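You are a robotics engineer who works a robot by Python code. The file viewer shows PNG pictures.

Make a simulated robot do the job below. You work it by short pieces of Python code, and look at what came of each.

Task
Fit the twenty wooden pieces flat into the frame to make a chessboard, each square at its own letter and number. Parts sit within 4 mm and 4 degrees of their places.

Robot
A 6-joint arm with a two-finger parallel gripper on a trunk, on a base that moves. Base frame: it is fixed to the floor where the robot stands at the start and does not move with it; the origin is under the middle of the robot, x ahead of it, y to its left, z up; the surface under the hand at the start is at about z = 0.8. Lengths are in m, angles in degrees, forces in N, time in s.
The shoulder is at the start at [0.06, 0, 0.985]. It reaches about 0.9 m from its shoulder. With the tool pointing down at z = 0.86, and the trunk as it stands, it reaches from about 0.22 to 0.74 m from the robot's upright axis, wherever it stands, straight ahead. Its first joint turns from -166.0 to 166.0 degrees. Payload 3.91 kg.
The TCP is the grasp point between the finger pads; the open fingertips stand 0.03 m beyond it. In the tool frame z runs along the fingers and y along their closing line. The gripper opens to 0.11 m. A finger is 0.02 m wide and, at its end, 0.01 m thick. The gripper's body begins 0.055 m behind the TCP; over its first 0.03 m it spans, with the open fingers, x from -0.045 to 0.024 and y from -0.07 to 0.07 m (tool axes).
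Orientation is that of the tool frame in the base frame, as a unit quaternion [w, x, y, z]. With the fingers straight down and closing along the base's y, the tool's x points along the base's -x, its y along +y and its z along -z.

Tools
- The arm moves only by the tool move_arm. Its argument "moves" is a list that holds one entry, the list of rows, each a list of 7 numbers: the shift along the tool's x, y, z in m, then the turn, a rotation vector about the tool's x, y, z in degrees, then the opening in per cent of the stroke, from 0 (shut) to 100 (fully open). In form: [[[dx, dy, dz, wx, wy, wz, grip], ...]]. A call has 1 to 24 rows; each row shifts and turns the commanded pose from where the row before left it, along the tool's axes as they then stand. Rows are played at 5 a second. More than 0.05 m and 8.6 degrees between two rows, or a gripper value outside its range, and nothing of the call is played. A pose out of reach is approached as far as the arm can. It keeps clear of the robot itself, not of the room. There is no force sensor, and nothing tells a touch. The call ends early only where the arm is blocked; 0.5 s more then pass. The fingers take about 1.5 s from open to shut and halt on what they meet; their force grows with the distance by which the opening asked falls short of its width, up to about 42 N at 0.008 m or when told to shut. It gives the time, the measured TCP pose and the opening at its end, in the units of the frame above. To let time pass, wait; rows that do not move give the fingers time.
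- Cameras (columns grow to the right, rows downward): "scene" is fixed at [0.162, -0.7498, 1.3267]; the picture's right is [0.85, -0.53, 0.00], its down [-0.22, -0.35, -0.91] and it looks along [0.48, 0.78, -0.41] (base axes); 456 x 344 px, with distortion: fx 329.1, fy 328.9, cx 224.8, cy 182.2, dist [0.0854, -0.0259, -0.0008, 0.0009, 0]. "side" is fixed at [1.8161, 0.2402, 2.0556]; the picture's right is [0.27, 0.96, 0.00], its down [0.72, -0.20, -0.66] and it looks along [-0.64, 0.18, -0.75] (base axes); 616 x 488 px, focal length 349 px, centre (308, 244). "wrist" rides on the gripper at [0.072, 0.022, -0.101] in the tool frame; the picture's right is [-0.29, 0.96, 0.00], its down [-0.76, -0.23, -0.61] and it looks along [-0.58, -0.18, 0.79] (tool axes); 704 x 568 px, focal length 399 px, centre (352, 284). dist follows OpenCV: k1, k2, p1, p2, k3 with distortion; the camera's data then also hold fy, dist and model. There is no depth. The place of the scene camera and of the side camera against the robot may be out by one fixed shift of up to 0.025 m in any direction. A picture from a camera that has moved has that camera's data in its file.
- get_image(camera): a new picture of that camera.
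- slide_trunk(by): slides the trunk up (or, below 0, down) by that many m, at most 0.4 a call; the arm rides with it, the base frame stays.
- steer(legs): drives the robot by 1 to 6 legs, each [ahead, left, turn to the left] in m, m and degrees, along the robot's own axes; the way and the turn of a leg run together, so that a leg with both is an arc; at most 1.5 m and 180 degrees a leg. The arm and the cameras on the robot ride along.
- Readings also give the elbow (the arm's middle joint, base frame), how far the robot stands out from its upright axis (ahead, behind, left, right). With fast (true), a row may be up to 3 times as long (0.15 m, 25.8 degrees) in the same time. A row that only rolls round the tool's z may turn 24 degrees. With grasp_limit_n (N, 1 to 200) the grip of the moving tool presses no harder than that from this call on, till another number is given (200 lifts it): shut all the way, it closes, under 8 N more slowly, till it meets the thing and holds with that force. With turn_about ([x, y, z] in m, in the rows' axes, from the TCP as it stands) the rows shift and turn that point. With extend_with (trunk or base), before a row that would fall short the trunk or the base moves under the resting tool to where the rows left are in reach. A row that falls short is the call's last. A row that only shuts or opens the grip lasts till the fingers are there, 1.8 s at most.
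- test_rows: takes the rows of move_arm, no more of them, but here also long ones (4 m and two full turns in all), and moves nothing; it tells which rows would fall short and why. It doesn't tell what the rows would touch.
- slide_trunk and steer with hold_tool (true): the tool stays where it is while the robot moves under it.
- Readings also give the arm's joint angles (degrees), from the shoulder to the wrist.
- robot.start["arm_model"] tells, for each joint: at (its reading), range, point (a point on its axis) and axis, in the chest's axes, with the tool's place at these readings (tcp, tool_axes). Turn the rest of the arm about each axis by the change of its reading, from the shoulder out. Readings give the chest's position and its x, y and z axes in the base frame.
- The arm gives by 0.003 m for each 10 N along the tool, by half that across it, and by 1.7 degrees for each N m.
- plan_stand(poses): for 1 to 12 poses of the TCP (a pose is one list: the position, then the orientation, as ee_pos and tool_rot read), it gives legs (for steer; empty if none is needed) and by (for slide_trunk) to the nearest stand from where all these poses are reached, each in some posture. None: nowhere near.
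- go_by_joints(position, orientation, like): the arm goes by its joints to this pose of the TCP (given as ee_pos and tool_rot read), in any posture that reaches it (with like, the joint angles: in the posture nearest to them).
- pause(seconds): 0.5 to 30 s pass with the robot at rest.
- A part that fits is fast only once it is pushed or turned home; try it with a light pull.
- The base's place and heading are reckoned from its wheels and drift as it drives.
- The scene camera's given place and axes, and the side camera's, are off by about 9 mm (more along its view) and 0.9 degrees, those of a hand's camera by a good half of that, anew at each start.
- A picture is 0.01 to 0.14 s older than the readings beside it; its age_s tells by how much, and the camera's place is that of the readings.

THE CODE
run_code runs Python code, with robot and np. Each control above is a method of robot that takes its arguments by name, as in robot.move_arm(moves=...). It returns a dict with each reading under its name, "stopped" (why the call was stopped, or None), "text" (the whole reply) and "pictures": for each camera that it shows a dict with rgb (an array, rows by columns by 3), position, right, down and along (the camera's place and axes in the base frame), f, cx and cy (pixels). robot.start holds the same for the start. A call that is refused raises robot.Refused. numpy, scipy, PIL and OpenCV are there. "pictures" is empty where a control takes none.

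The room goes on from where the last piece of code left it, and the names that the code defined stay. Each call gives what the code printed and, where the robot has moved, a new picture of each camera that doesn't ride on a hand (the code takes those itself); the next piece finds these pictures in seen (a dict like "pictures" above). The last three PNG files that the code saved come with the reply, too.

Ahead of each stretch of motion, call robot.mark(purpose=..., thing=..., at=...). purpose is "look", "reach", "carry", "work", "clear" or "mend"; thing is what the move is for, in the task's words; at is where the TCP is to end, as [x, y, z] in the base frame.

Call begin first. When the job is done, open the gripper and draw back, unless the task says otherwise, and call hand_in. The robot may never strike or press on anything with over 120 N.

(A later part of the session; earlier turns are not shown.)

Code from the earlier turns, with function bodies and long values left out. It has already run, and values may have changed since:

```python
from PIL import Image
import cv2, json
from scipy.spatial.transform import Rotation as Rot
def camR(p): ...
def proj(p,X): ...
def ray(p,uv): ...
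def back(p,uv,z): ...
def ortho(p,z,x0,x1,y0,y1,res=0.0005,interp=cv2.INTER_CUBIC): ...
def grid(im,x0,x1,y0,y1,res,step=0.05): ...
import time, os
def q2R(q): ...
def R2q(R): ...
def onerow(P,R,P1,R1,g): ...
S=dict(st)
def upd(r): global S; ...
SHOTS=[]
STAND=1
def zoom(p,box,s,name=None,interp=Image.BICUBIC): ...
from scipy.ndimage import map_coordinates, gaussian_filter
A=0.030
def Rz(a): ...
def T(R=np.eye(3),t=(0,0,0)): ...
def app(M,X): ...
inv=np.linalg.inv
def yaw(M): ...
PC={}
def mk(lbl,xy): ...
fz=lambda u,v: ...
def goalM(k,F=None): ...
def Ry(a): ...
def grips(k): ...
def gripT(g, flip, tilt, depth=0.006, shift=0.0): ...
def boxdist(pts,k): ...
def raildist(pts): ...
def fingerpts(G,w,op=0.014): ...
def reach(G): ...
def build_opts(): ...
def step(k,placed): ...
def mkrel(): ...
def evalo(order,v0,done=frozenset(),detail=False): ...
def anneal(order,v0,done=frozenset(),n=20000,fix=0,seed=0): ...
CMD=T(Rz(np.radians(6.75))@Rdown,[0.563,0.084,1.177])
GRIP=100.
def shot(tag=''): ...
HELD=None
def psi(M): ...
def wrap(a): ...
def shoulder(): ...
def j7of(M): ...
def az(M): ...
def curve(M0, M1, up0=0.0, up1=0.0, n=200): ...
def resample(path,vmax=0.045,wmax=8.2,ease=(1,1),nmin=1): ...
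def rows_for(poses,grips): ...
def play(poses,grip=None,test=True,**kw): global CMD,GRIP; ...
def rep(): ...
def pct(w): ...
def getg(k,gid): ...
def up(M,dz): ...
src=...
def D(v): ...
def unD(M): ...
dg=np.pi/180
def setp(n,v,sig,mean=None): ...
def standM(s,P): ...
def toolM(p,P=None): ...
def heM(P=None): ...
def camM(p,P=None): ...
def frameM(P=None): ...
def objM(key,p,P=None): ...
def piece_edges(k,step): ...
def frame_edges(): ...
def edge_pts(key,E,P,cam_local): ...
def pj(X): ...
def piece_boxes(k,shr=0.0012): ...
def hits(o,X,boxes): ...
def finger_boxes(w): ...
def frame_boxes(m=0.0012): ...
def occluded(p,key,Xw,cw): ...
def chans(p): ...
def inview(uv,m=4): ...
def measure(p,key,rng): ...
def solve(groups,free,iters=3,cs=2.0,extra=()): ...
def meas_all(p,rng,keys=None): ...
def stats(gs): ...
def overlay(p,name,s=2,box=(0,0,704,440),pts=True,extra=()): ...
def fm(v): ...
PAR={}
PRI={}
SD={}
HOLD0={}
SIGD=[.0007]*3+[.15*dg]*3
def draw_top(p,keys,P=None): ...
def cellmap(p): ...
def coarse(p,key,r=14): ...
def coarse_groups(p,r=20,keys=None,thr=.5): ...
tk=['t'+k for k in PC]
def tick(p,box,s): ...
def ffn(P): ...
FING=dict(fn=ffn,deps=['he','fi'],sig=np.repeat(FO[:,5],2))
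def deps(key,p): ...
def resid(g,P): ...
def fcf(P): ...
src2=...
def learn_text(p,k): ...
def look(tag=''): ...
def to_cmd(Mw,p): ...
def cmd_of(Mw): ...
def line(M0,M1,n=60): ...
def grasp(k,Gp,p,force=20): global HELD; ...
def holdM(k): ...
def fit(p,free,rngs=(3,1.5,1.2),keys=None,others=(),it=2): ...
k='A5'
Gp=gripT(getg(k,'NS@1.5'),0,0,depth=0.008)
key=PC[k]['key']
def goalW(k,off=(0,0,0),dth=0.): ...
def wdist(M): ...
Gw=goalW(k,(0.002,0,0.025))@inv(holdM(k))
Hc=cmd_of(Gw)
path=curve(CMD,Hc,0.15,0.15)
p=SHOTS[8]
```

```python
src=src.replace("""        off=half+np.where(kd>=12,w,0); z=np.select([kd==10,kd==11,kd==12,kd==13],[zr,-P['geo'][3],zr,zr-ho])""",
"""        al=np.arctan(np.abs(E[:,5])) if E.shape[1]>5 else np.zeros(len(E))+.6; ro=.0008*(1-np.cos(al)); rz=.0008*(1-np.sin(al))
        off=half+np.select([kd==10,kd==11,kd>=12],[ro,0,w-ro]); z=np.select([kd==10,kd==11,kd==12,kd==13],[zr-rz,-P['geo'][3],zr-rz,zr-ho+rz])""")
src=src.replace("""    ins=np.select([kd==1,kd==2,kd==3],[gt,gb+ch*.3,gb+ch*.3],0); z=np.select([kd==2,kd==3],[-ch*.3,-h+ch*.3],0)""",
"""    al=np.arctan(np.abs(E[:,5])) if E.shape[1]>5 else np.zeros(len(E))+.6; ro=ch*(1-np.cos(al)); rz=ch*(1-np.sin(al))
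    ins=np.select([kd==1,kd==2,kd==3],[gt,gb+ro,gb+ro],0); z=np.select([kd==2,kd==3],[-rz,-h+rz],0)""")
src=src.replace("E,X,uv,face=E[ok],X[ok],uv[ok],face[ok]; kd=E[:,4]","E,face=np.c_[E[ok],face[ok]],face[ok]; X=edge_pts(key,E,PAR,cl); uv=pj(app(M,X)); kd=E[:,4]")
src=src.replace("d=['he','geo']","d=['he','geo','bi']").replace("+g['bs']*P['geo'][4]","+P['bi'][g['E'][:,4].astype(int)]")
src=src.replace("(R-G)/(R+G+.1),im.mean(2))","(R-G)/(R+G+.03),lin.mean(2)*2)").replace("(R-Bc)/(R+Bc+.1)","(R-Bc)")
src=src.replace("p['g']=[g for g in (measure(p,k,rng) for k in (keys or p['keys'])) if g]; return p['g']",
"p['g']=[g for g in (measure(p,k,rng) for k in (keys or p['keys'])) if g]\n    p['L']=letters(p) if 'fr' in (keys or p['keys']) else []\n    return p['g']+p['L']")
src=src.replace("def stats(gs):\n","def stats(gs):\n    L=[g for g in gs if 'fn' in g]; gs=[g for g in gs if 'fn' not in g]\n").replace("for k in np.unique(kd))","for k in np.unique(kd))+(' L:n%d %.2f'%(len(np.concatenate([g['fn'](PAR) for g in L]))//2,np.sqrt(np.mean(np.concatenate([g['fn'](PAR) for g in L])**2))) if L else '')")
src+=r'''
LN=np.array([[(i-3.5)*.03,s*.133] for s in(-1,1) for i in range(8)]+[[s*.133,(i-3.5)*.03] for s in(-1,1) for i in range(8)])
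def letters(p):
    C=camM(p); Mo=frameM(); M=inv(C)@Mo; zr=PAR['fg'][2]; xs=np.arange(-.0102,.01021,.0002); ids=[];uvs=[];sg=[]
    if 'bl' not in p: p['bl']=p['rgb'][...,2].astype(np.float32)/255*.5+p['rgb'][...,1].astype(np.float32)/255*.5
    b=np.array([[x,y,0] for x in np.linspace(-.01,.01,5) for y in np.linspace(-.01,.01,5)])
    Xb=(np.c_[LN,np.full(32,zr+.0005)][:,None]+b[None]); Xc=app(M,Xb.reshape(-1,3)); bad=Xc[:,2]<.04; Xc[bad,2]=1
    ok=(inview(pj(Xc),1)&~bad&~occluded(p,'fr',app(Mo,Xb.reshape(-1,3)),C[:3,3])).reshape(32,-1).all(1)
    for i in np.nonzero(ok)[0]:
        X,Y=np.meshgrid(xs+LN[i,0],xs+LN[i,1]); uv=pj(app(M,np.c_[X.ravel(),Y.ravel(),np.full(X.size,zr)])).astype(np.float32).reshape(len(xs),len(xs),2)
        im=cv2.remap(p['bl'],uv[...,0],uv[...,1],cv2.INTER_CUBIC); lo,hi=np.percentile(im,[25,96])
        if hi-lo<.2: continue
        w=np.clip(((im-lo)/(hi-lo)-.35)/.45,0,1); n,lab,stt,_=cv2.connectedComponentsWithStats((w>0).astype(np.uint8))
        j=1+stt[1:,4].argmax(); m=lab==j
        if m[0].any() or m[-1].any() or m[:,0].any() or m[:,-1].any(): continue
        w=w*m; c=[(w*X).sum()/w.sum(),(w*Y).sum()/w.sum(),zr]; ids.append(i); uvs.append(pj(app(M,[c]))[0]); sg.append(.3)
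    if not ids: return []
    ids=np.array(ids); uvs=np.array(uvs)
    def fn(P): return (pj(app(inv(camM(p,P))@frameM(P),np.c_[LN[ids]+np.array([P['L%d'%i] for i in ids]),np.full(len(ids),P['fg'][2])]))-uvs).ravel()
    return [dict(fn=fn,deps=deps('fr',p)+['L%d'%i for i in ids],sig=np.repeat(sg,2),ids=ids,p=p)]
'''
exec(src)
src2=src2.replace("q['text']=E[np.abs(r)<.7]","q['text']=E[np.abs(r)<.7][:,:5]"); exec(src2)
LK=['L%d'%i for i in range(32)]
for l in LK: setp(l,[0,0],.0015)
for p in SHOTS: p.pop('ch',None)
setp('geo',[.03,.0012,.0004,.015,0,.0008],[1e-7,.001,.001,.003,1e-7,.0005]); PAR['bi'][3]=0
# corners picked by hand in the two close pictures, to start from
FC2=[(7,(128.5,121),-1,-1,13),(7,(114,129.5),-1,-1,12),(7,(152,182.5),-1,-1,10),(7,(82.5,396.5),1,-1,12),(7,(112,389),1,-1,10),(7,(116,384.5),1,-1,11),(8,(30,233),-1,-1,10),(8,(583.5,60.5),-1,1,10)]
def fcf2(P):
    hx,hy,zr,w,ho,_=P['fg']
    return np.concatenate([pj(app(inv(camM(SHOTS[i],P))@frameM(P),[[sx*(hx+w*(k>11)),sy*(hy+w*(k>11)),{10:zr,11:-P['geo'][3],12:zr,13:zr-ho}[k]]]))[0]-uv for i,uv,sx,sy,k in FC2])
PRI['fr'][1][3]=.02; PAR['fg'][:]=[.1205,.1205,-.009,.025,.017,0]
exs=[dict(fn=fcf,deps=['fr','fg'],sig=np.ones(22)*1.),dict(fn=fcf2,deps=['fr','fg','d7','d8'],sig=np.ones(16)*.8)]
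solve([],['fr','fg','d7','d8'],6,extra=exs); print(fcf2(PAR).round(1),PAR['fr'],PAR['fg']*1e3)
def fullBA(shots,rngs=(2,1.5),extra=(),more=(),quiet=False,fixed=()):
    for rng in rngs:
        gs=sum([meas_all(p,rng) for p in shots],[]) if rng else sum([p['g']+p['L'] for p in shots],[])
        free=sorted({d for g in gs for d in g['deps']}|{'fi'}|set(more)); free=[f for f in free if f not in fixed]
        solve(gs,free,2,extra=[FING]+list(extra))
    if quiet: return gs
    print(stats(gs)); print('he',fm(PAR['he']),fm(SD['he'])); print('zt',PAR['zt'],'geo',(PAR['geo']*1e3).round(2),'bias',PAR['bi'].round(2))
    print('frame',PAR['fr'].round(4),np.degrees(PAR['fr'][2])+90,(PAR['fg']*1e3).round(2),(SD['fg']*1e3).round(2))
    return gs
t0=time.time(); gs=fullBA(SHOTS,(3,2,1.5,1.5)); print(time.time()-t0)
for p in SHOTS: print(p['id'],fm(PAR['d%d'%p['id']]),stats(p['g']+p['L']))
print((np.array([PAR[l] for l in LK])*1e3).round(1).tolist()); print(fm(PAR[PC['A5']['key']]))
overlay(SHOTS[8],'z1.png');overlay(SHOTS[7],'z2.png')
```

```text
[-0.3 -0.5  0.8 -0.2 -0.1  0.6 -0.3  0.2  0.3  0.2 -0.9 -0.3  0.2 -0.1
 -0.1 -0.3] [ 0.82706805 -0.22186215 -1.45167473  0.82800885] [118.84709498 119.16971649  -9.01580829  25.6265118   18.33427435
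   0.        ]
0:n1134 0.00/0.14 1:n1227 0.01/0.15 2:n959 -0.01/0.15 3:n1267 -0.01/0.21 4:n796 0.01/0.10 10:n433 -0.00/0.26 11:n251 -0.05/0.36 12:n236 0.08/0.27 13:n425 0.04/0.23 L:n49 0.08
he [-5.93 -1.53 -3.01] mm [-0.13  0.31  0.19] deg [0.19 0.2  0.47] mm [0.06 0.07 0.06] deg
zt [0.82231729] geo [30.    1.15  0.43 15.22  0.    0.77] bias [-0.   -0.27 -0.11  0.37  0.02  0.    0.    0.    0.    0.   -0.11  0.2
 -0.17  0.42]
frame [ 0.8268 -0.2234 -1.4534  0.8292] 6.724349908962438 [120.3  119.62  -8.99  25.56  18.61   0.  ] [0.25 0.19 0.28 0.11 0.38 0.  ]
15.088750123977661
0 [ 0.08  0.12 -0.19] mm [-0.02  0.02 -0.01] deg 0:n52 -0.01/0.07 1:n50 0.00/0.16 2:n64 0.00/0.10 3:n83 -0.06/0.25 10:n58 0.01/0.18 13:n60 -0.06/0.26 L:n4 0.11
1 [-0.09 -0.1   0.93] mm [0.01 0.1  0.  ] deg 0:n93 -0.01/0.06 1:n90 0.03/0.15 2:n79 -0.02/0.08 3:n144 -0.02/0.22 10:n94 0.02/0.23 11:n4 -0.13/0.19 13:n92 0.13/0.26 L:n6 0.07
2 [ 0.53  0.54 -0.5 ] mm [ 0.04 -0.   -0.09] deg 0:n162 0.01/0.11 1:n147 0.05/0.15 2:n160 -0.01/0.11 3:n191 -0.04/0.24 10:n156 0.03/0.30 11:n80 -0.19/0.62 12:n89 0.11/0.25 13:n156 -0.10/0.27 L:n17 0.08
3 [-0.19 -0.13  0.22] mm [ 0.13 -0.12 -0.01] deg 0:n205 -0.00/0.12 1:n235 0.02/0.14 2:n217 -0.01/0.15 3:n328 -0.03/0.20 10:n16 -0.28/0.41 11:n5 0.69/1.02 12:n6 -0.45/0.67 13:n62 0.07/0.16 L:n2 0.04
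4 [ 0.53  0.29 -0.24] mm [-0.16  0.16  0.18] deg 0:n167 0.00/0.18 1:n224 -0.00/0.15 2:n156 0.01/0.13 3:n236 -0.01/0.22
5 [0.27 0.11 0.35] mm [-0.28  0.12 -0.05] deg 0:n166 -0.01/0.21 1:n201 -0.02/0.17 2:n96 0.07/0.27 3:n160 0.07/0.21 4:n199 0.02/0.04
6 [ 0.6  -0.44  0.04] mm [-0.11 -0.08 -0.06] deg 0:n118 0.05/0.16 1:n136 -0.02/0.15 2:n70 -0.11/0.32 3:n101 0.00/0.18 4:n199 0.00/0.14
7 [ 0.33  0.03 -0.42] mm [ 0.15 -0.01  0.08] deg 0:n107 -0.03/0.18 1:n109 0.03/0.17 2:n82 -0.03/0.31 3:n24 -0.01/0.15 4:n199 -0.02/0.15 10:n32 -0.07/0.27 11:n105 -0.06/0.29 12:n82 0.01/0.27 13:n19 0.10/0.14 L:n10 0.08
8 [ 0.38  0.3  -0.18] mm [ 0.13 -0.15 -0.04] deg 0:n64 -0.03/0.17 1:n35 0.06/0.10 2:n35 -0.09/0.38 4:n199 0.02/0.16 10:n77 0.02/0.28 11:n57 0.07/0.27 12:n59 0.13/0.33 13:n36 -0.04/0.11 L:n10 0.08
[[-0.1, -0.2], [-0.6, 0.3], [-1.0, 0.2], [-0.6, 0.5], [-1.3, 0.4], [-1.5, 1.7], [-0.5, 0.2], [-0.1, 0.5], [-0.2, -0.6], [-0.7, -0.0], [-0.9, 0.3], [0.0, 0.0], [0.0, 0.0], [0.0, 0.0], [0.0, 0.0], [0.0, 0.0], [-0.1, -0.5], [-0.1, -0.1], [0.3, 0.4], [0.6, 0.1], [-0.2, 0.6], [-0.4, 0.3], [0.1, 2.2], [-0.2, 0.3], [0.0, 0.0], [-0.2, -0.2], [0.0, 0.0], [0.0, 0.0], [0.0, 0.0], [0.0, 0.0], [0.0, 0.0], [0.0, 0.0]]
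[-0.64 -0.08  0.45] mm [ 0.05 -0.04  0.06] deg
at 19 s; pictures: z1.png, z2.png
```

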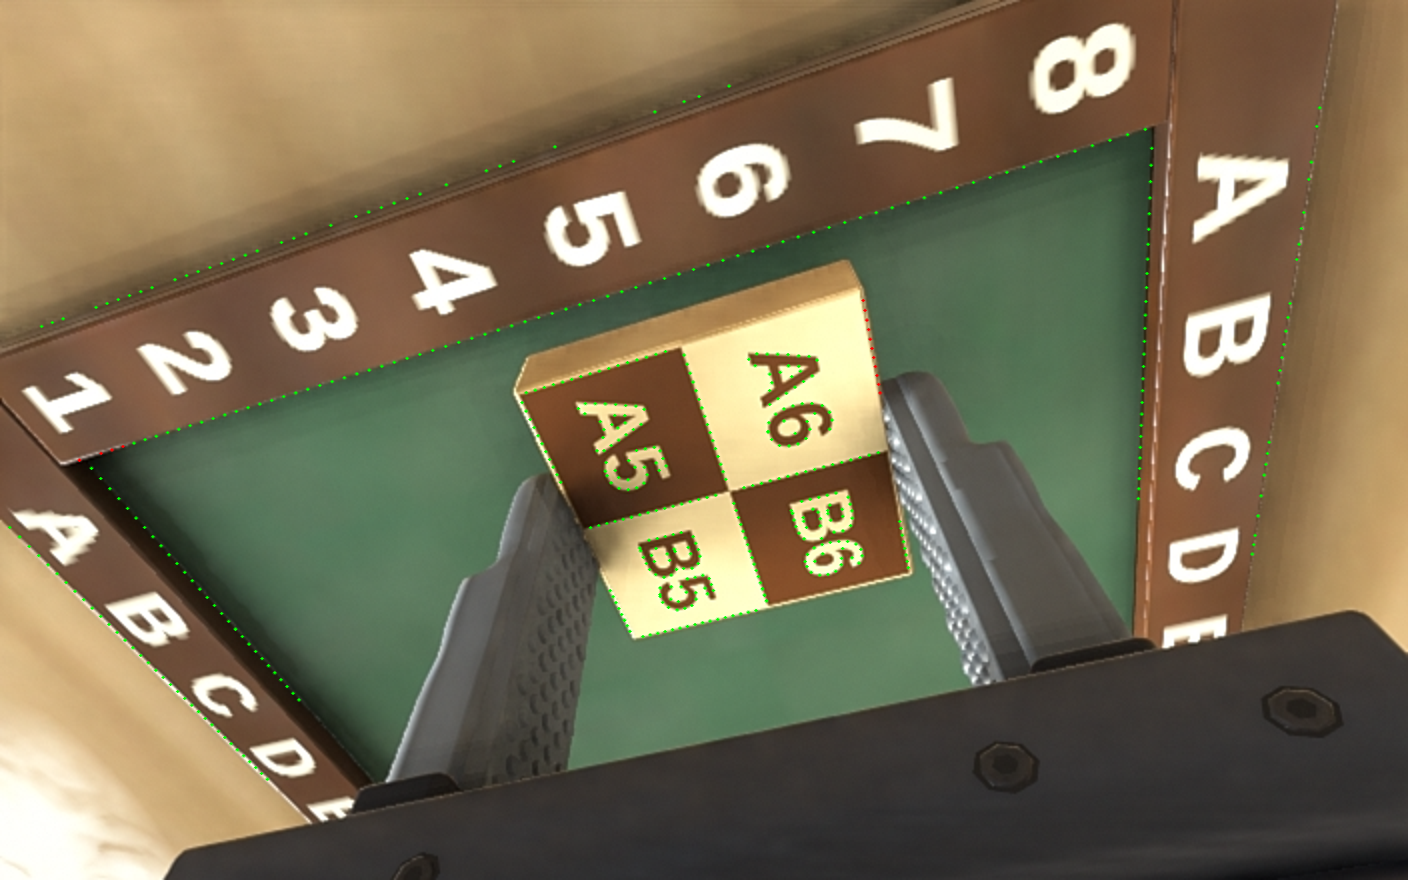

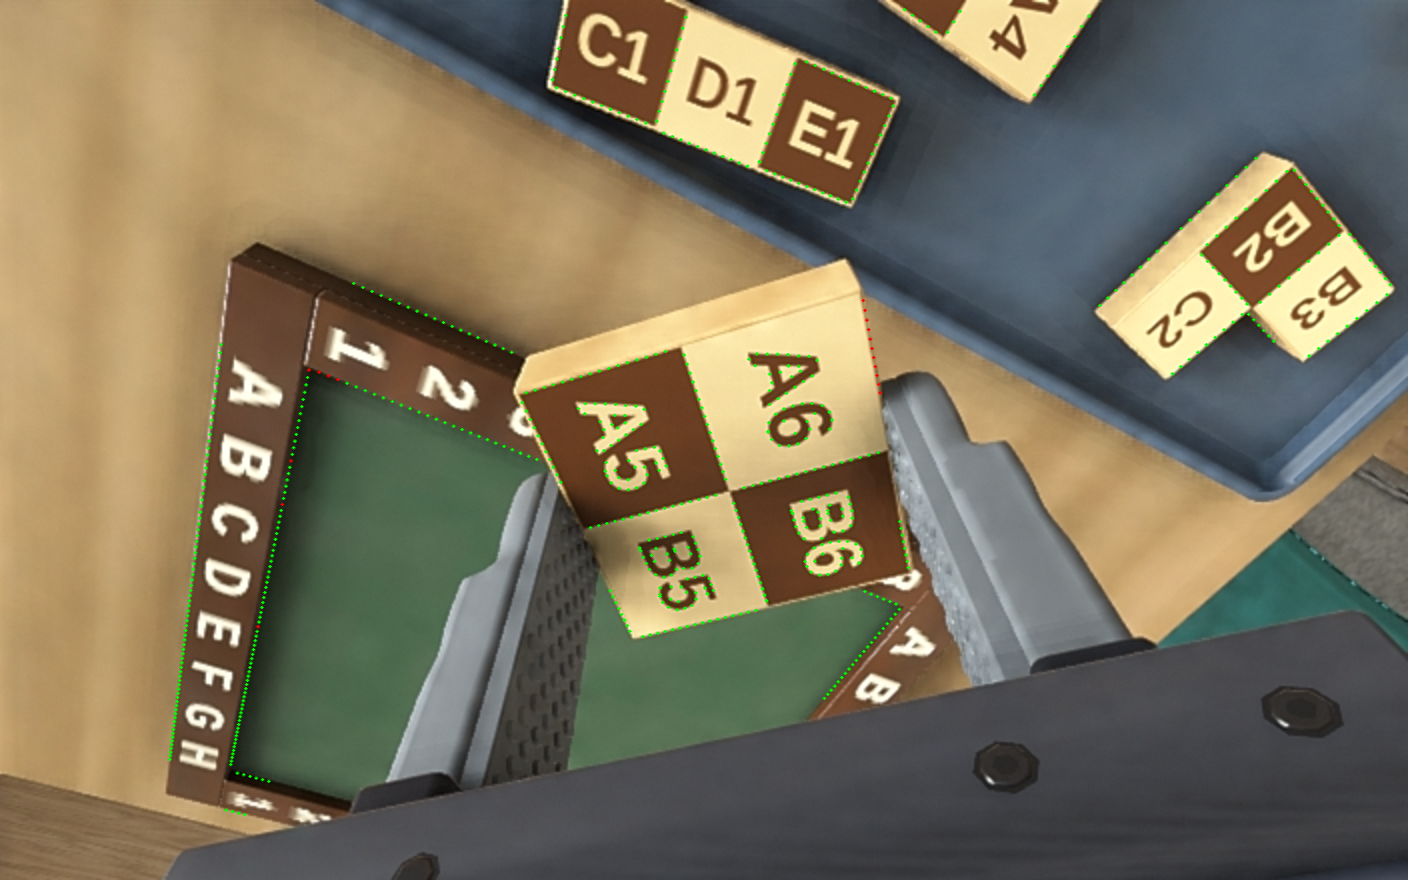

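```python
SQ=dict(fn=lambda P:np.array([P['fg'][0]-P['fg'][1]]),deps=['fg'],sig=np.array([5e-5]))
_fullBA=fullBA
def fullBA(shots,rngs=(2,1.5),extra=(),**kw): return _fullBA(shots,rngs,extra=[SQ]+list(extra),**kw)
gs=fullBA(SHOTS,(0,))
def err(k,p):
    E=inv(goalW(k))@objM(PC[k]['key'],p); return unD(E)
def track(p,rngs=(3,1.5,1.2),free=()):
    f=['d%d'%p['id']]+([PC[HELD]['key']] if HELD else [])+list(free)
    s=fit(p,f,rngs); return s
def target(k,p,off=(0,0,0),dth=0.):
    # command that brings the held piece to its place plus off; the piece's own small tilt is levelled too
    return to_cmd(goalW(k,off,dth)@inv(holdM(k)),p)
def descend(Mc,first=0.6,steps=(.62,.3,.1,0)):
    dz=CMD[2,3]-Mc[2,3]; poses=[]; L=line(CMD,Mc,11)
    for i,s in enumerate(steps):
        M=L[int(first*10) if i==0 else 10].copy(); M[2,3]=Mc[2,3]+dz*s; poses.append(M)
    return poses
p=SHOTS[8]; print('err',fm(err(k,p)))
Mc=target(k,p,(0.0015,0,0.002)); print(fm(unD(inv(CMD)@Mc)))
play(descend(Mc)); rep(); p=look('low A5'); print(track(p)); print('d',fm(PAR['d%d'%p['id']])); print('err',fm(err(k,p)))
overlay(p,'z1.png')
```

```text
0:n1134 0.00/0.14 1:n1227 0.01/0.15 2:n959 -0.01/0.15 3:n1267 -0.01/0.22 4:n796 0.01/0.10 10:n433 -0.00/0.26 11:n251 -0.03/0.39 12:n236 0.06/0.25 13:n425 0.04/0.22 L:n49 0.08
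he [-5.97 -1.53 -3.02] mm [-0.13  0.32  0.2 ] deg [0.19 0.2  0.47] mm [0.06 0.07 0.06] deg
zt [0.82235078] geo [30.    1.15  0.42 15.22  0.    0.76] bias [-0.01 -0.27 -0.11  0.37  0.02  0.    0.    0.    0.    0.   -0.09  0.23
 -0.16  0.43]
frame [ 0.8268 -0.2232 -1.4534  0.8292] 6.727399960504584 [120.12 119.63  -8.99  25.58  18.61   0.  ] [0.23 0.19 0.28 0.11 0.38 0.  ]
err [-0.8   0.07 26.25] mm [-0.25 -0.31  0.09] deg
[-2.3  -0.03 24.26] mm [-0.25  0.31  0.09] deg
t 20.0 ee [0.8441, -0.1332, 0.8539] ee-cmd mm [-2.1 -0.3  1.4] rot [-0.02 -0.11  0.01] grip 0.0582 j [19.5, 80.0, 0.0, 23.8, 0.2, 76.1, 70.5] chest [0.1291, 0.0082, 1.0744]
0:n64 0.00/0.16 1:n35 -0.02/0.07 2:n35 0.04/0.29 4:n199 0.01/0.16 10:n54 0.20/0.37 11:n52 -0.19/0.42 12:n48 0.26/0.44 13:n29 -0.15/0.22 L:n9 0.13
d [0.91 0.19 0.19] mm [ 0.09 -0.05 -0.16] deg
err [ 1.03 -0.09  1.45] mm [-0.02 -0.02  0.12] deg
at 20 s; pictures: scene, side, z1.png
```

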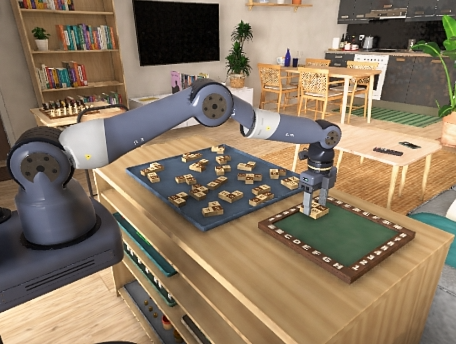

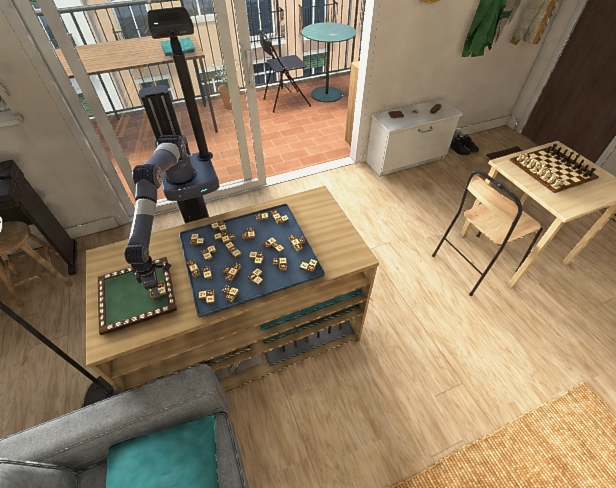

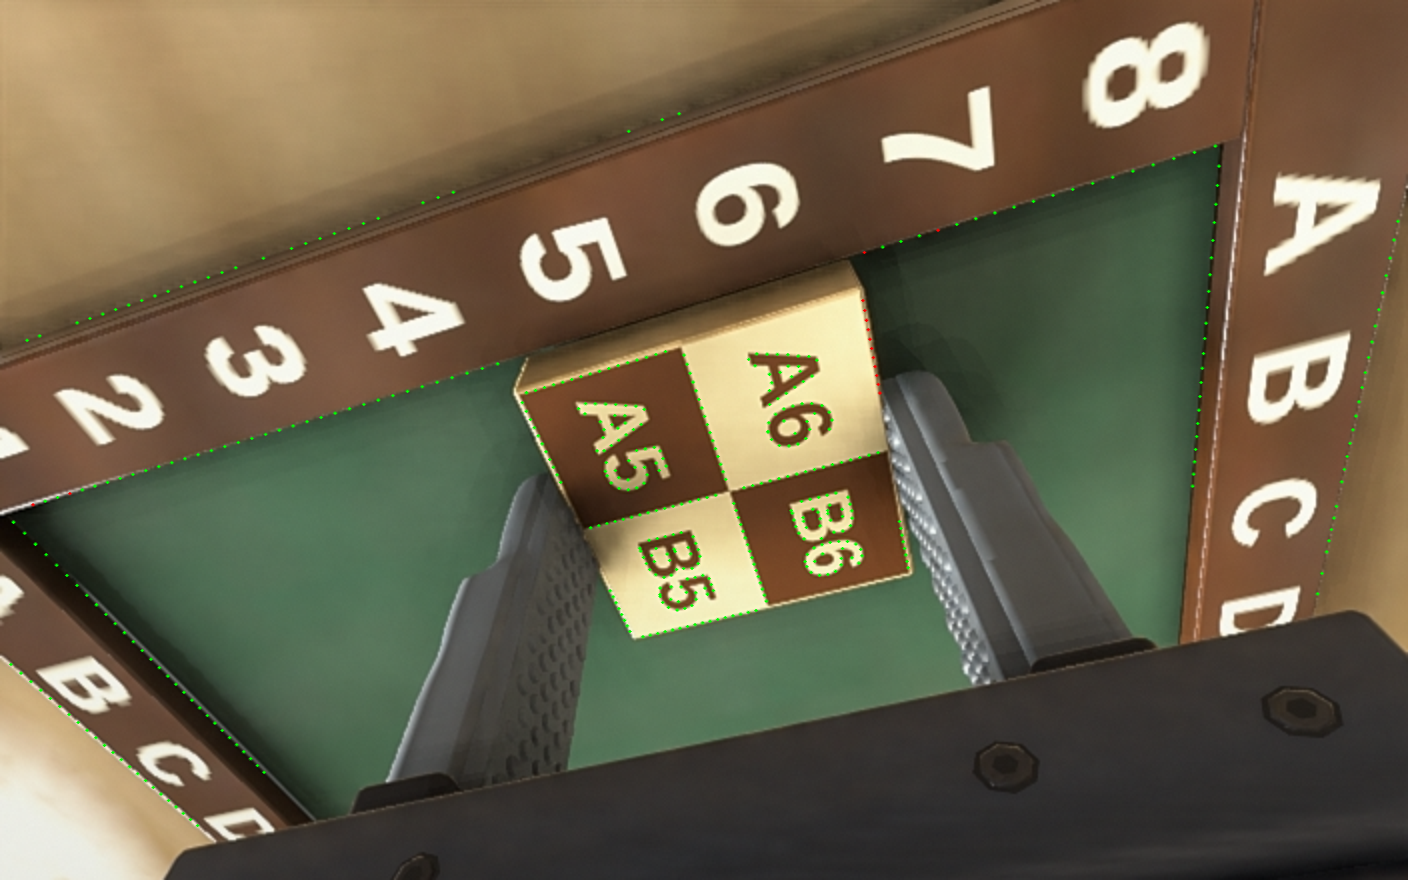

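```python
PAR['fg'][:2]=PAR['fg'][:2].mean()
gs=fullBA(SHOTS[:-1]+[p],(0,0)); print('err',fm(err(k,p)))
Mc=target(k,p,(0,0,-0.0002)); print(fm(unD(inv(CMD)@Mc)))
m=line(CMD,Mc,3)[2].copy(); m[2,3]=(CMD[2,3]+Mc[2,3])/2
play([m,Mc]); rep(); p=look('seat A5'); print(track(p)); print('d',fm(PAR['d%d'%p['id']])); print('err',fm(err(k,p)),'hold',fm(PAR[PC[k]['key']]))
overlay(p,'z1.png',4,(200,80,520,340))
```

```text
0:n1198 0.01/0.14 1:n1262 0.01/0.15 2:n994 -0.01/0.15 3:n1267 -0.01/0.22 4:n995 0.01/0.11 10:n487 -0.00/0.28 11:n303 -0.04/0.40 12:n284 0.01/0.21 13:n454 0.02/0.21 L:n58 0.11
he [-6.02 -1.55 -3.18] mm [-0.14  0.33  0.2 ] deg [0.18 0.2  0.45] mm [0.05 0.06 0.06] deg
zt [0.82255709] geo [30.    1.15  0.46 15.2   0.    0.66] bias [-0.   -0.26 -0.11  0.39  0.02  0.    0.    0.    0.    0.    0.01  0.3
 -0.14  0.45]
frame [ 0.8266 -0.2229 -1.4539  0.8294] 6.694863536086913 [119.64 119.57  -9.16  25.7   18.58   0.  ] [0.18 0.17 0.23 0.09 0.37 0.  ]
err [ 1.32 -0.08  1.5 ] mm [0.03 0.08 0.12] deg
[1.34 0.09 1.7 ] mm [ 0.03 -0.08  0.12] deg
t 20.5 ee [0.845, -0.1333, 0.8518] ee-cmd mm [-1.1 -1.8  1. ] rot [ 0.06 -0.13  0.13] grip 0.0582 j [19.4, 80.1, 0.0, 23.8, 0.2, 76.0, 70.5] chest [0.1291, 0.0082, 1.0744]
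0:n64 -0.00/0.15 1:n35 -0.00/0.08 2:n35 0.05/0.30 4:n199 0.01/0.15 10:n55 0.04/0.31 11:n52 0.06/0.23 12:n44 0.15/0.34 13:n28 -0.11/0.19 L:n9 0.11
d [-0.03  0.2  -0.46] mm [ 0.06  0.02 -0.24] deg
err [0.79 0.09 0.24] mm [-0.01 -0.02  0.12] deg hold [-0.65 -0.12  0.46] mm [ 0.02 -0.15  0.06] deg
at 21 s; pictures: scene, side, z1.png
```

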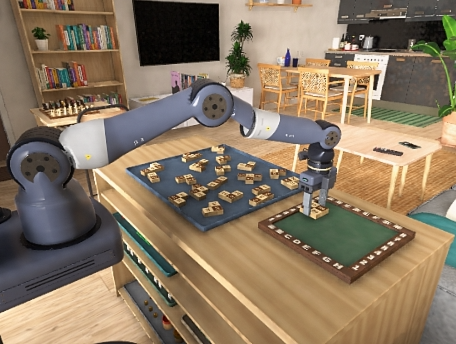

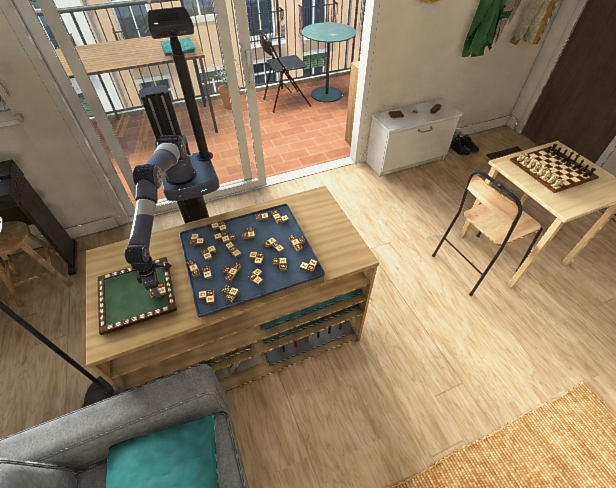

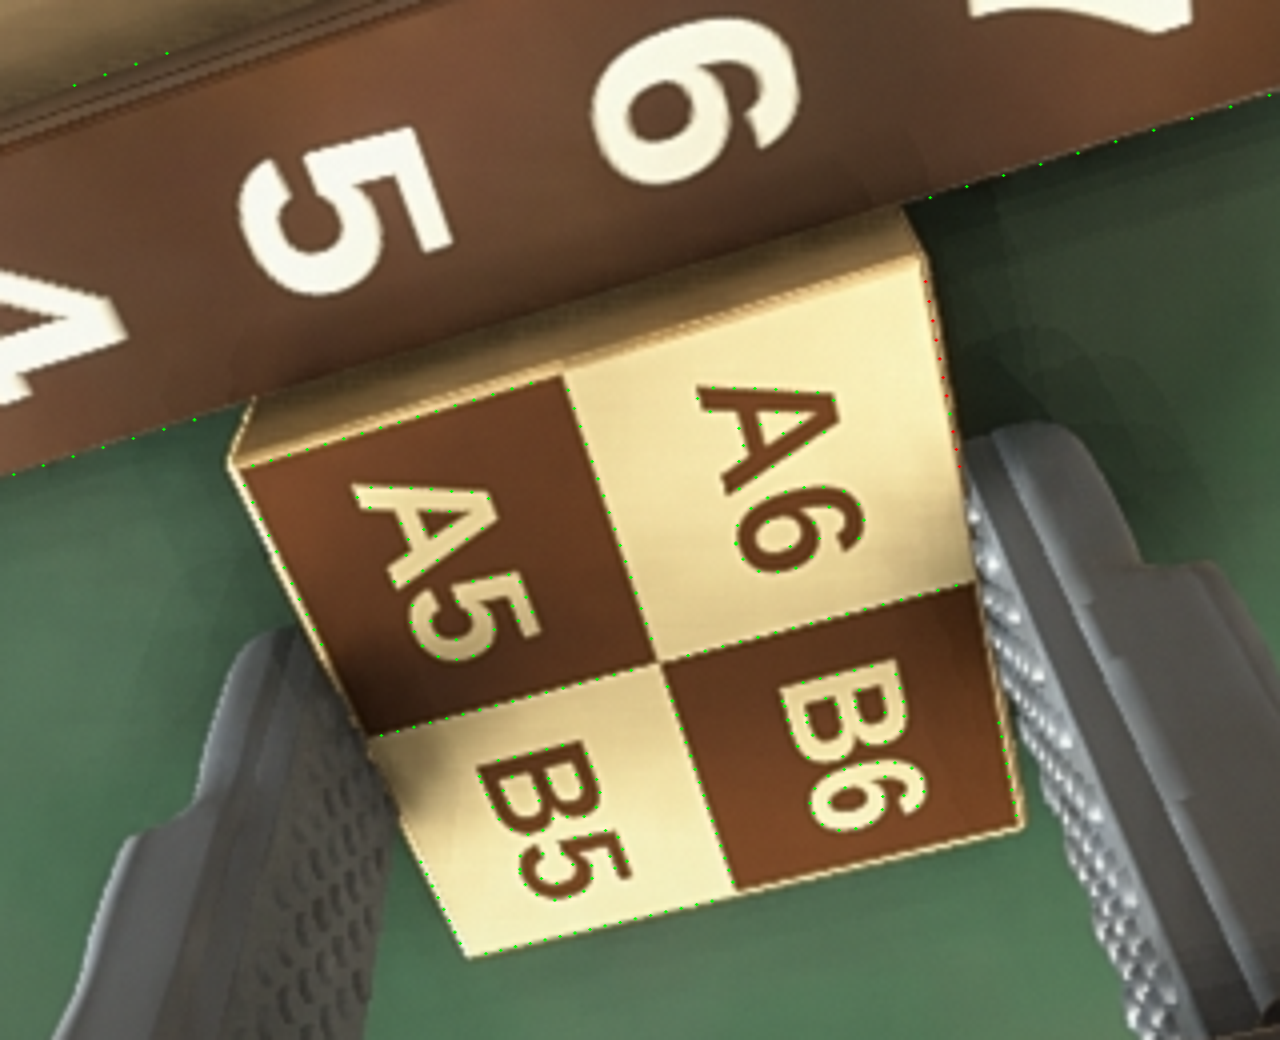

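```python
def nudge(d,dth=0.,pivot=None):
    # shift the command by d (board axes) and turn it about the held piece's centre
    F=cmd_of(frameM())[:3,:3]; c=(CMD@holdM(HELD))[:3,3] if pivot is None else pivot
    return T(t=c+F@np.array(d,float))@T(Rz(dth))@T(t=-c)@CMD
Mc=nudge([-0.0011,0,-0.0001],-0.12*dg)
play([Mc,Mc]); rep(); p=look('seat A5'); print(track(p)); print('d',fm(PAR['d%d'%p['id']])); print('err',fm(err(k,p)),'hold',fm(PAR[PC[k]['key']]))
def board_view(p,z,box=(-.15,.15,-.15,.15),res=.00025):
    xs=np.arange(box[0],box[1],res); ys=np.arange(box[3],box[2],-res); X,Y=np.meshgrid(xs,ys)
    Xc=app(inv(camM(p))@frameM(),np.c_[X.ravel(),Y.ravel(),np.full(X.size,z)]); bad=Xc[:,2]<.02; Xc[bad,2]=1; uv=pj(Xc); uv[bad]=-99
    uv=uv.astype(np.float32).reshape(X.shape+(2,)); return cv2.remap(p['rgb'],uv[...,0],uv[...,1],cv2.INTER_CUBIC)
ims=[]
for q in (SHOTS[8],p,SHOTS[7]):
    row=[]
    for bx in [(-.15,-.11,.09,.15),(-.15,-.11,-.15,-.09)]:
        im=board_view(q,PAR['fg'][2],bx,.0001)
        for x in(-.12,-.145): cv2.line(im,(int(round((x-bx[0])/.0001)),0),(int(round((x-bx[0])/.0001)),600),(0,255,255),1)
        for y in(.12,.145,-.12,-.145): cv2.line(im,(0,int(round((bx[3]-y)/.0001))),(400,int(round((bx[3]-y)/.0001))),(0,255,255),1)
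        row.append(im[:600,:400])
    ims.append(np.vstack(row))
Image.fromarray(np.hstack(ims)).save('z1.png')
```

```text
t 21.0 ee [0.8448, -0.1324, 0.8507] ee-cmd mm [-1.2 -2.   0. ] rot [-0.1  -0.14 -0.07] grip 0.0582 j [19.4, 80.2, 0.0, 23.7, 0.1, 75.9, 71.0] chest [0.1291, 0.0082, 1.0744]
0:n64 0.01/0.16 1:n35 -0.01/0.08 2:n35 0.04/0.31 4:n199 0.01/0.16 10:n55 -0.02/0.40 11:n51 0.01/0.24 12:n41 0.22/0.41 13:n26 -0.13/0.20 L:n9 0.10
d [-0.63  0.31  0.78] mm [ 0.13 -0.02  0.08] deg
err [ 0.3   0.18 -1.09] mm [-0.08 -0.06 -0.32] deg hold [-0.66 -0.12  0.46] mm [ 0.02 -0.15  0.06] deg
at 21 s; pictures: scene, side, z1.png
```

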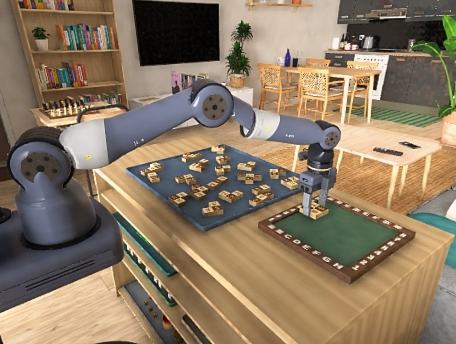

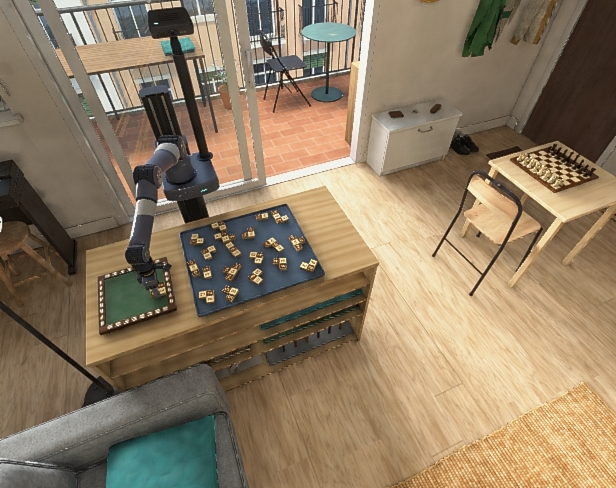

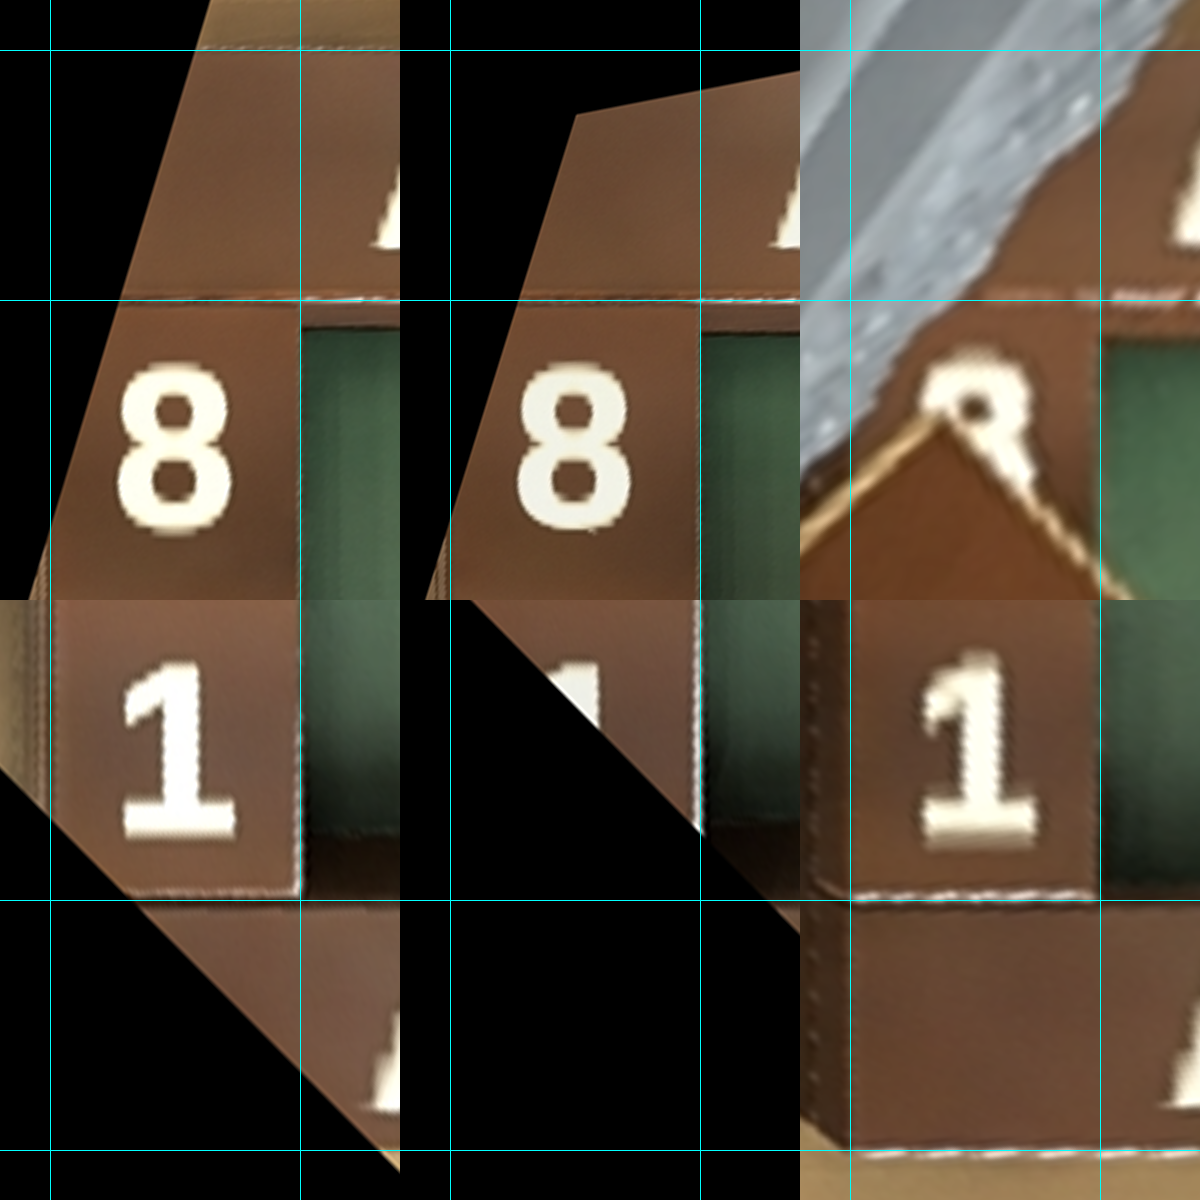

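```python
for i in range(3):
    p=look('seat A5 again'); print(p['age_s'],track(p)); print('d',fm(PAR['d%d'%p['id']])); print('err',fm(err(k,p)),'hold',fm(PAR[PC[k]['key']]))
    time.sleep(.3)
print([q['age_s'] for q in SHOTS])
```

```text
0.034 0:n64 -0.01/0.16 1:n35 -0.01/0.07 2:n35 0.04/0.32 4:n199 0.02/0.16 10:n54 0.01/0.41 11:n51 0.03/0.23 12:n43 0.10/0.38 13:n31 -0.12/0.18 L:n9 0.11
d [-0.64  0.32  0.78] mm [ 0.14 -0.01  0.08] deg
err [ 0.3   0.19 -1.09] mm [-0.09 -0.05 -0.32] deg hold [-0.66 -0.11  0.46] mm [ 0.01 -0.14  0.06] deg
0.034 0:n64 0.00/0.16 1:n35 -0.00/0.08 2:n35 0.04/0.30 4:n199 0.01/0.16 10:n54 -0.01/0.39 11:n51 0.01/0.23 12:n42 0.16/0.41 13:n32 -0.12/0.18 L:n9 0.11
d [-0.63  0.32  0.77] mm [ 0.13 -0.02  0.08] deg
err [ 0.31  0.18 -1.1 ] mm [-0.09 -0.05 -0.32] deg hold [-0.65 -0.12  0.46] mm [ 0.01 -0.14  0.06] deg
0.034 0:n64 0.01/0.16 1:n35 -0.01/0.08 2:n35 0.04/0.31 4:n199 0.01/0.16 10:n55 0.03/0.40 11:n51 0.01/0.18 12:n43 0.14/0.39 13:n32 -0.11/0.16 L:n9 0.11
d [-0.63  0.32  0.78] mm [ 0.14 -0.02  0.08] deg
err [ 0.3   0.18 -1.1 ] mm [-0.08 -0.06 -0.32] deg hold [-0.66 -0.12  0.46] mm [ 0.02 -0.14  0.06] deg
[0.051, 0.053, 0.046, 0.047, 0.025, 0.036, 0.028, 0.046, 0.023, 0.037, 0.036, 0.034, 0.034, 0.034, 0.034]
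at 21 s; pictures: none, as the robot has not moved
```

```python
del SHOTS[12:]; p=SHOTS[11]
am=robot.start['arm_model']; JI=[0,1,3,4,5,6]; AX=np.array(am['axis'])[JI]; AX/=np.linalg.norm(AX,axis=1)[:,None]; PT=np.array(am['point'])[JI]; Q0=np.radians(np.array(am['at'])[JI])
ta=np.array(am['tool_axes']).T; u_,_,vt=np.linalg.svd(ta); MT=T(u_@vt,am['tcp'])
def fk(q):
    M=np.eye(4)
    for a,pt,d in zip(AX,PT,q-Q0): R=cv2.Rodrigues(a*d)[0]; M=M@T(R,pt-R@pt)
    return M@MT
def ik(M,q):
    q=q.copy()
    for _ in range(30):
        e=unD(inv(fk(q))@M); J=np.array([unD(inv(fk(q))@fk(q+np.eye(6)[i]*1e-6))/1e-6 for i in range(6)]).T
        dq=np.linalg.solve(J,e); q+=dq*min(1,.3/np.abs(dq).max()) if np.abs(dq).max()>0 else 0
        if np.abs(dq).max()<1e-8: break
    return q
CH=T(Rz(6.74*dg),[.1285,.0085,1.0745]); prev=None
np.set_printoptions(suppress=True,linewidth=170)
for q in SHOTS[2:]:
    qr=np.radians(np.array(q['joints'])[JI]); qc=ik(inv(CH)@q['cmd'],qr); qt=ik(inv(CH)@toolM(q),qr)
    print(q['id'],'step',np.degrees(qc-prev).round(2) if prev is not None else '','| true-cmd',np.degrees(qt-qc).round(3),'| read-cmd',np.degrees(qr-qc).round(2),'| true',np.degrees(qt)[:2].round(3)); prev=qc
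```

```text
Traceback (most recent call last):
  File "code24", line 19, in <module>
    qr=np.radians(np.array(q['joints'])[JI]); qc=ik(inv(CH)@q['cmd'],qr); qt=ik(inv(CH)@toolM(q),qr)
                                                 ~~^^^^^^^^^^^^^^^^^^^^^
  File "code24", line 13, in ik
    dq=np.linalg.solve(J,e); q+=dq*min(1,.3/np.abs(dq).max()) if np.abs(dq).max()>0 else 0
numpy.linalg.LinAlgError: Singular matrix
at 21 s; pictures: none, as the robot has not moved
```

```python
def unD(M): return np.r_[M[:3,3],Rot.from_matrix(M[:3,:3]).as_rotvec()]
def jerr(shots,CH):
    prev=None
    for q in shots:
        qr=np.radians(np.array(q['joints'])[JI]); qc=ik(inv(CH)@q['cmd'],qr); qt=ik(inv(CH)@q['cmd']@D(PAR['d%d'%q['id']]),qr)
        print(q['id'],'step',np.degrees(qc-prev).round(2) if prev is not None else '','| true-cmd',np.degrees(qt-qc).round(3),'| read-cmd',np.degrees(qr-qc).round(2)); prev=qc
jerr(SHOTS[2:],CH)
```

```text
2 step  | true-cmd [-0.015 -0.117  0.09   0.007  0.002 -0.061] | read-cmd [ 0.09  0.01 -0.05  0.02  0.02 -0.08]
3 step [-15.68  12.67   1.91   0.01 -14.57 -14.18] | true-cmd [-0.026 -0.029  0.075 -0.116 -0.195  0.069] | read-cmd [ 0.17 -0.26  0.34 -0.09 -0.3   0.  ]
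4 step [ -9.66  14.54  -7.24   0.01  -7.29 -33.81] | true-cmd [ 0.015  0.005 -0.075 -0.016  0.277  0.191] | read-cmd [ 0.14 -0.3   0.28  0.01  0.09  0.01]
5 step [ -5.15  16.48  -8.11   0.    -8.37 -29.21] | true-cmd [ 0.004  0.135 -0.23  -0.057  0.369 -0.009] | read-cmd [ 0.09 -0.18  0.18 -0.09  0.16 -0.08]
6 step [-0.23  4.4  -0.64 -0.08 -3.95  0.34] | true-cmd [ 0.105  0.055 -0.143  0.114  0.143 -0.221] | read-cmd [ 0.22 -0.28  0.22  0.19 -0.09 -0.32]
7 step [ 44.42  -2.6  -19.1   -0.16  21.91 110.19] | true-cmd [-0.025 -0.072  0.043 -0.077  0.086  0.16 ] | read-cmd [ 0.   -0.28  0.23 -0.15  0.1   0.19]
8 step [  9.15  20.69 -26.05   0.03   5.45  33.89] | true-cmd [-0.073  0.083 -0.233 -0.158  0.227  0.1  ] | read-cmd [ 0.05 -0.76  1.27 -0.09 -0.76 -0.01]
9 step [ 0.31  2.17 -0.23  0.39 -2.07 -0.3 ] | true-cmd [-0.079  0.046 -0.082 -0.064  0.113 -0.028] | read-cmd [ 0.04 -0.73  1.4   0.03 -0.78 -0.11]
10 step [-0.14  0.06  0.18 -0.09 -0.24  0.27] | true-cmd [-0.003  0.078 -0.246  0.002  0.235 -0.239] | read-cmd [ 0.08 -0.69  1.22  0.11 -0.64 -0.38]
11 step [-0.09 -0.09  0.21  0.   -0.12  0.21] | true-cmd [ 0.023  0.329 -0.555 -0.065  0.344  0.074] | read-cmd [ 0.17 -0.5   0.91  0.01 -0.62 -0.09]
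at 21 s; pictures: none, as the robot has not moved
```

```python
upd(robot.pause(seconds=1.0)); rep()
p=look('seat A5 pause'); print(p['age_s'],track(p)); print('d',fm(PAR['d%d'%p['id']])); print('err',fm(err(k,p)),'hold',fm(PAR[PC[k]['key']]))
```

```text
t 22.0 ee [0.8448, -0.1323, 0.851] ee-cmd mm [-1.2 -1.9  0.3] rot [-0.1  -0.14 -0.07] grip 0.0582 j [19.3, 80.1, 0.0, 23.7, 0.1, 75.9, 71.0] chest [0.1291, 0.0081, 1.0744]
0.031 0:n64 0.00/0.16 1:n35 -0.01/0.07 2:n35 0.06/0.28 4:n199 0.01/0.15 10:n55 0.05/0.30 11:n52 -0.01/0.26 12:n42 0.18/0.36 13:n34 -0.10/0.15 L:n9 0.10
d [-0.59  0.39  0.42] mm [ 0.1  -0.07  0.06] deg
err [ 0.28  0.27 -0.74] mm [-0.04 -0.12 -0.3 ] deg hold [-0.65 -0.12  0.46] mm [ 0.02 -0.16  0.06] deg
at 22 s; pictures: scene, side
```

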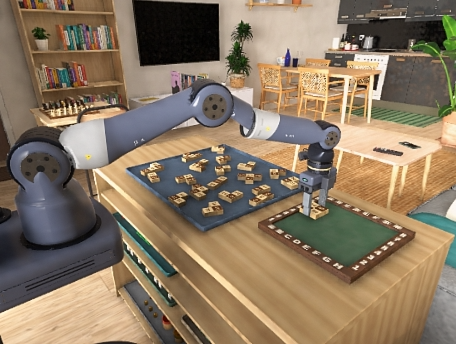

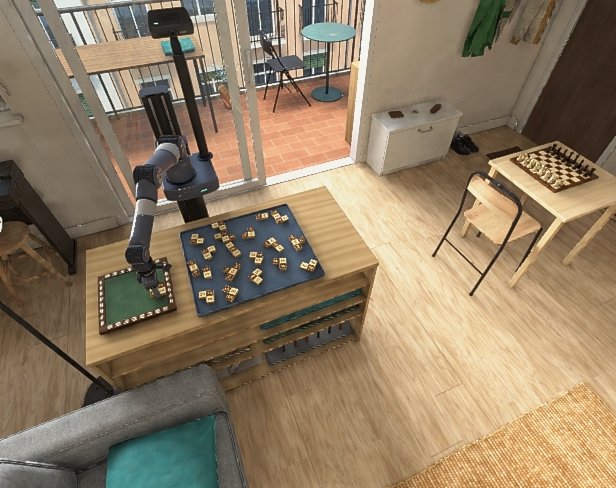

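```python
SIGB=[.003,.003,2*dg,.0001,.05*dg,.05*dg]
def release(p,gap=0.009,hold=1):
    global HELD
    k=HELD; e=err(k,p)
    robot.mark(purpose='clear',thing='wooden piece '+'-'.join(PC[k]['labels']),at=up(CMD,.04)[:3,3].tolist())
    play([CMD.copy()]*(1+hold),pct(S['grip_width']+0.001+gap))
    key='b'+k+str(len(SHOTS)); setp(key,[e[0],e[1],e[5],0,0,0],SIGB); PC[k]['key']=key; PC[k]['state']='board'; HELD=None; return key
def bshow(key): v=PAR[key]; return '%s x %.2f y %.2f th %.2f z %.2f tilt %.2f %.2f'%(key,v[0]*1e3,v[1]*1e3,v[2]/dg,v[3]*1e3,v[4]/dg,v[5]/dg)
key=release(p); rep()
p=look('released A5'); PRI[key][1][3:]=[.003,1*dg,1*dg]; PAR[key][3]=-.0007
print(track(p,free=[key])); print('d',fm(PAR['d%d'%p['id']])); print(bshow(key))
overlay(p,'z1.png',4,(200,80,520,340))
```

```text
t 22.8 ee [0.8461, -0.1307, 0.852] ee-cmd mm [ 0.1 -0.3  1.3] rot [-0.1  -0.14 -0.07] grip 0.0683 j [19.3, 80.2, 0.0, 23.6, 0.1, 76.1, 71.1] chest [0.1291, 0.0083, 1.0744]
0:n64 -0.00/0.19 1:n48 0.06/0.13 4:n199 -0.02/0.17 10:n55 0.01/0.35 11:n47 0.02/0.19 12:n43 0.10/0.33 13:n30 -0.11/0.16 L:n9 0.10
d [0.1  0.6  0.25] mm [ 0.15 -0.06  0.05] deg
bA513 x 0.21 y 0.37 th -0.19 z -1.46 tilt -0.05 0.11
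at 23 s; pictures: scene, side, z1.png
```

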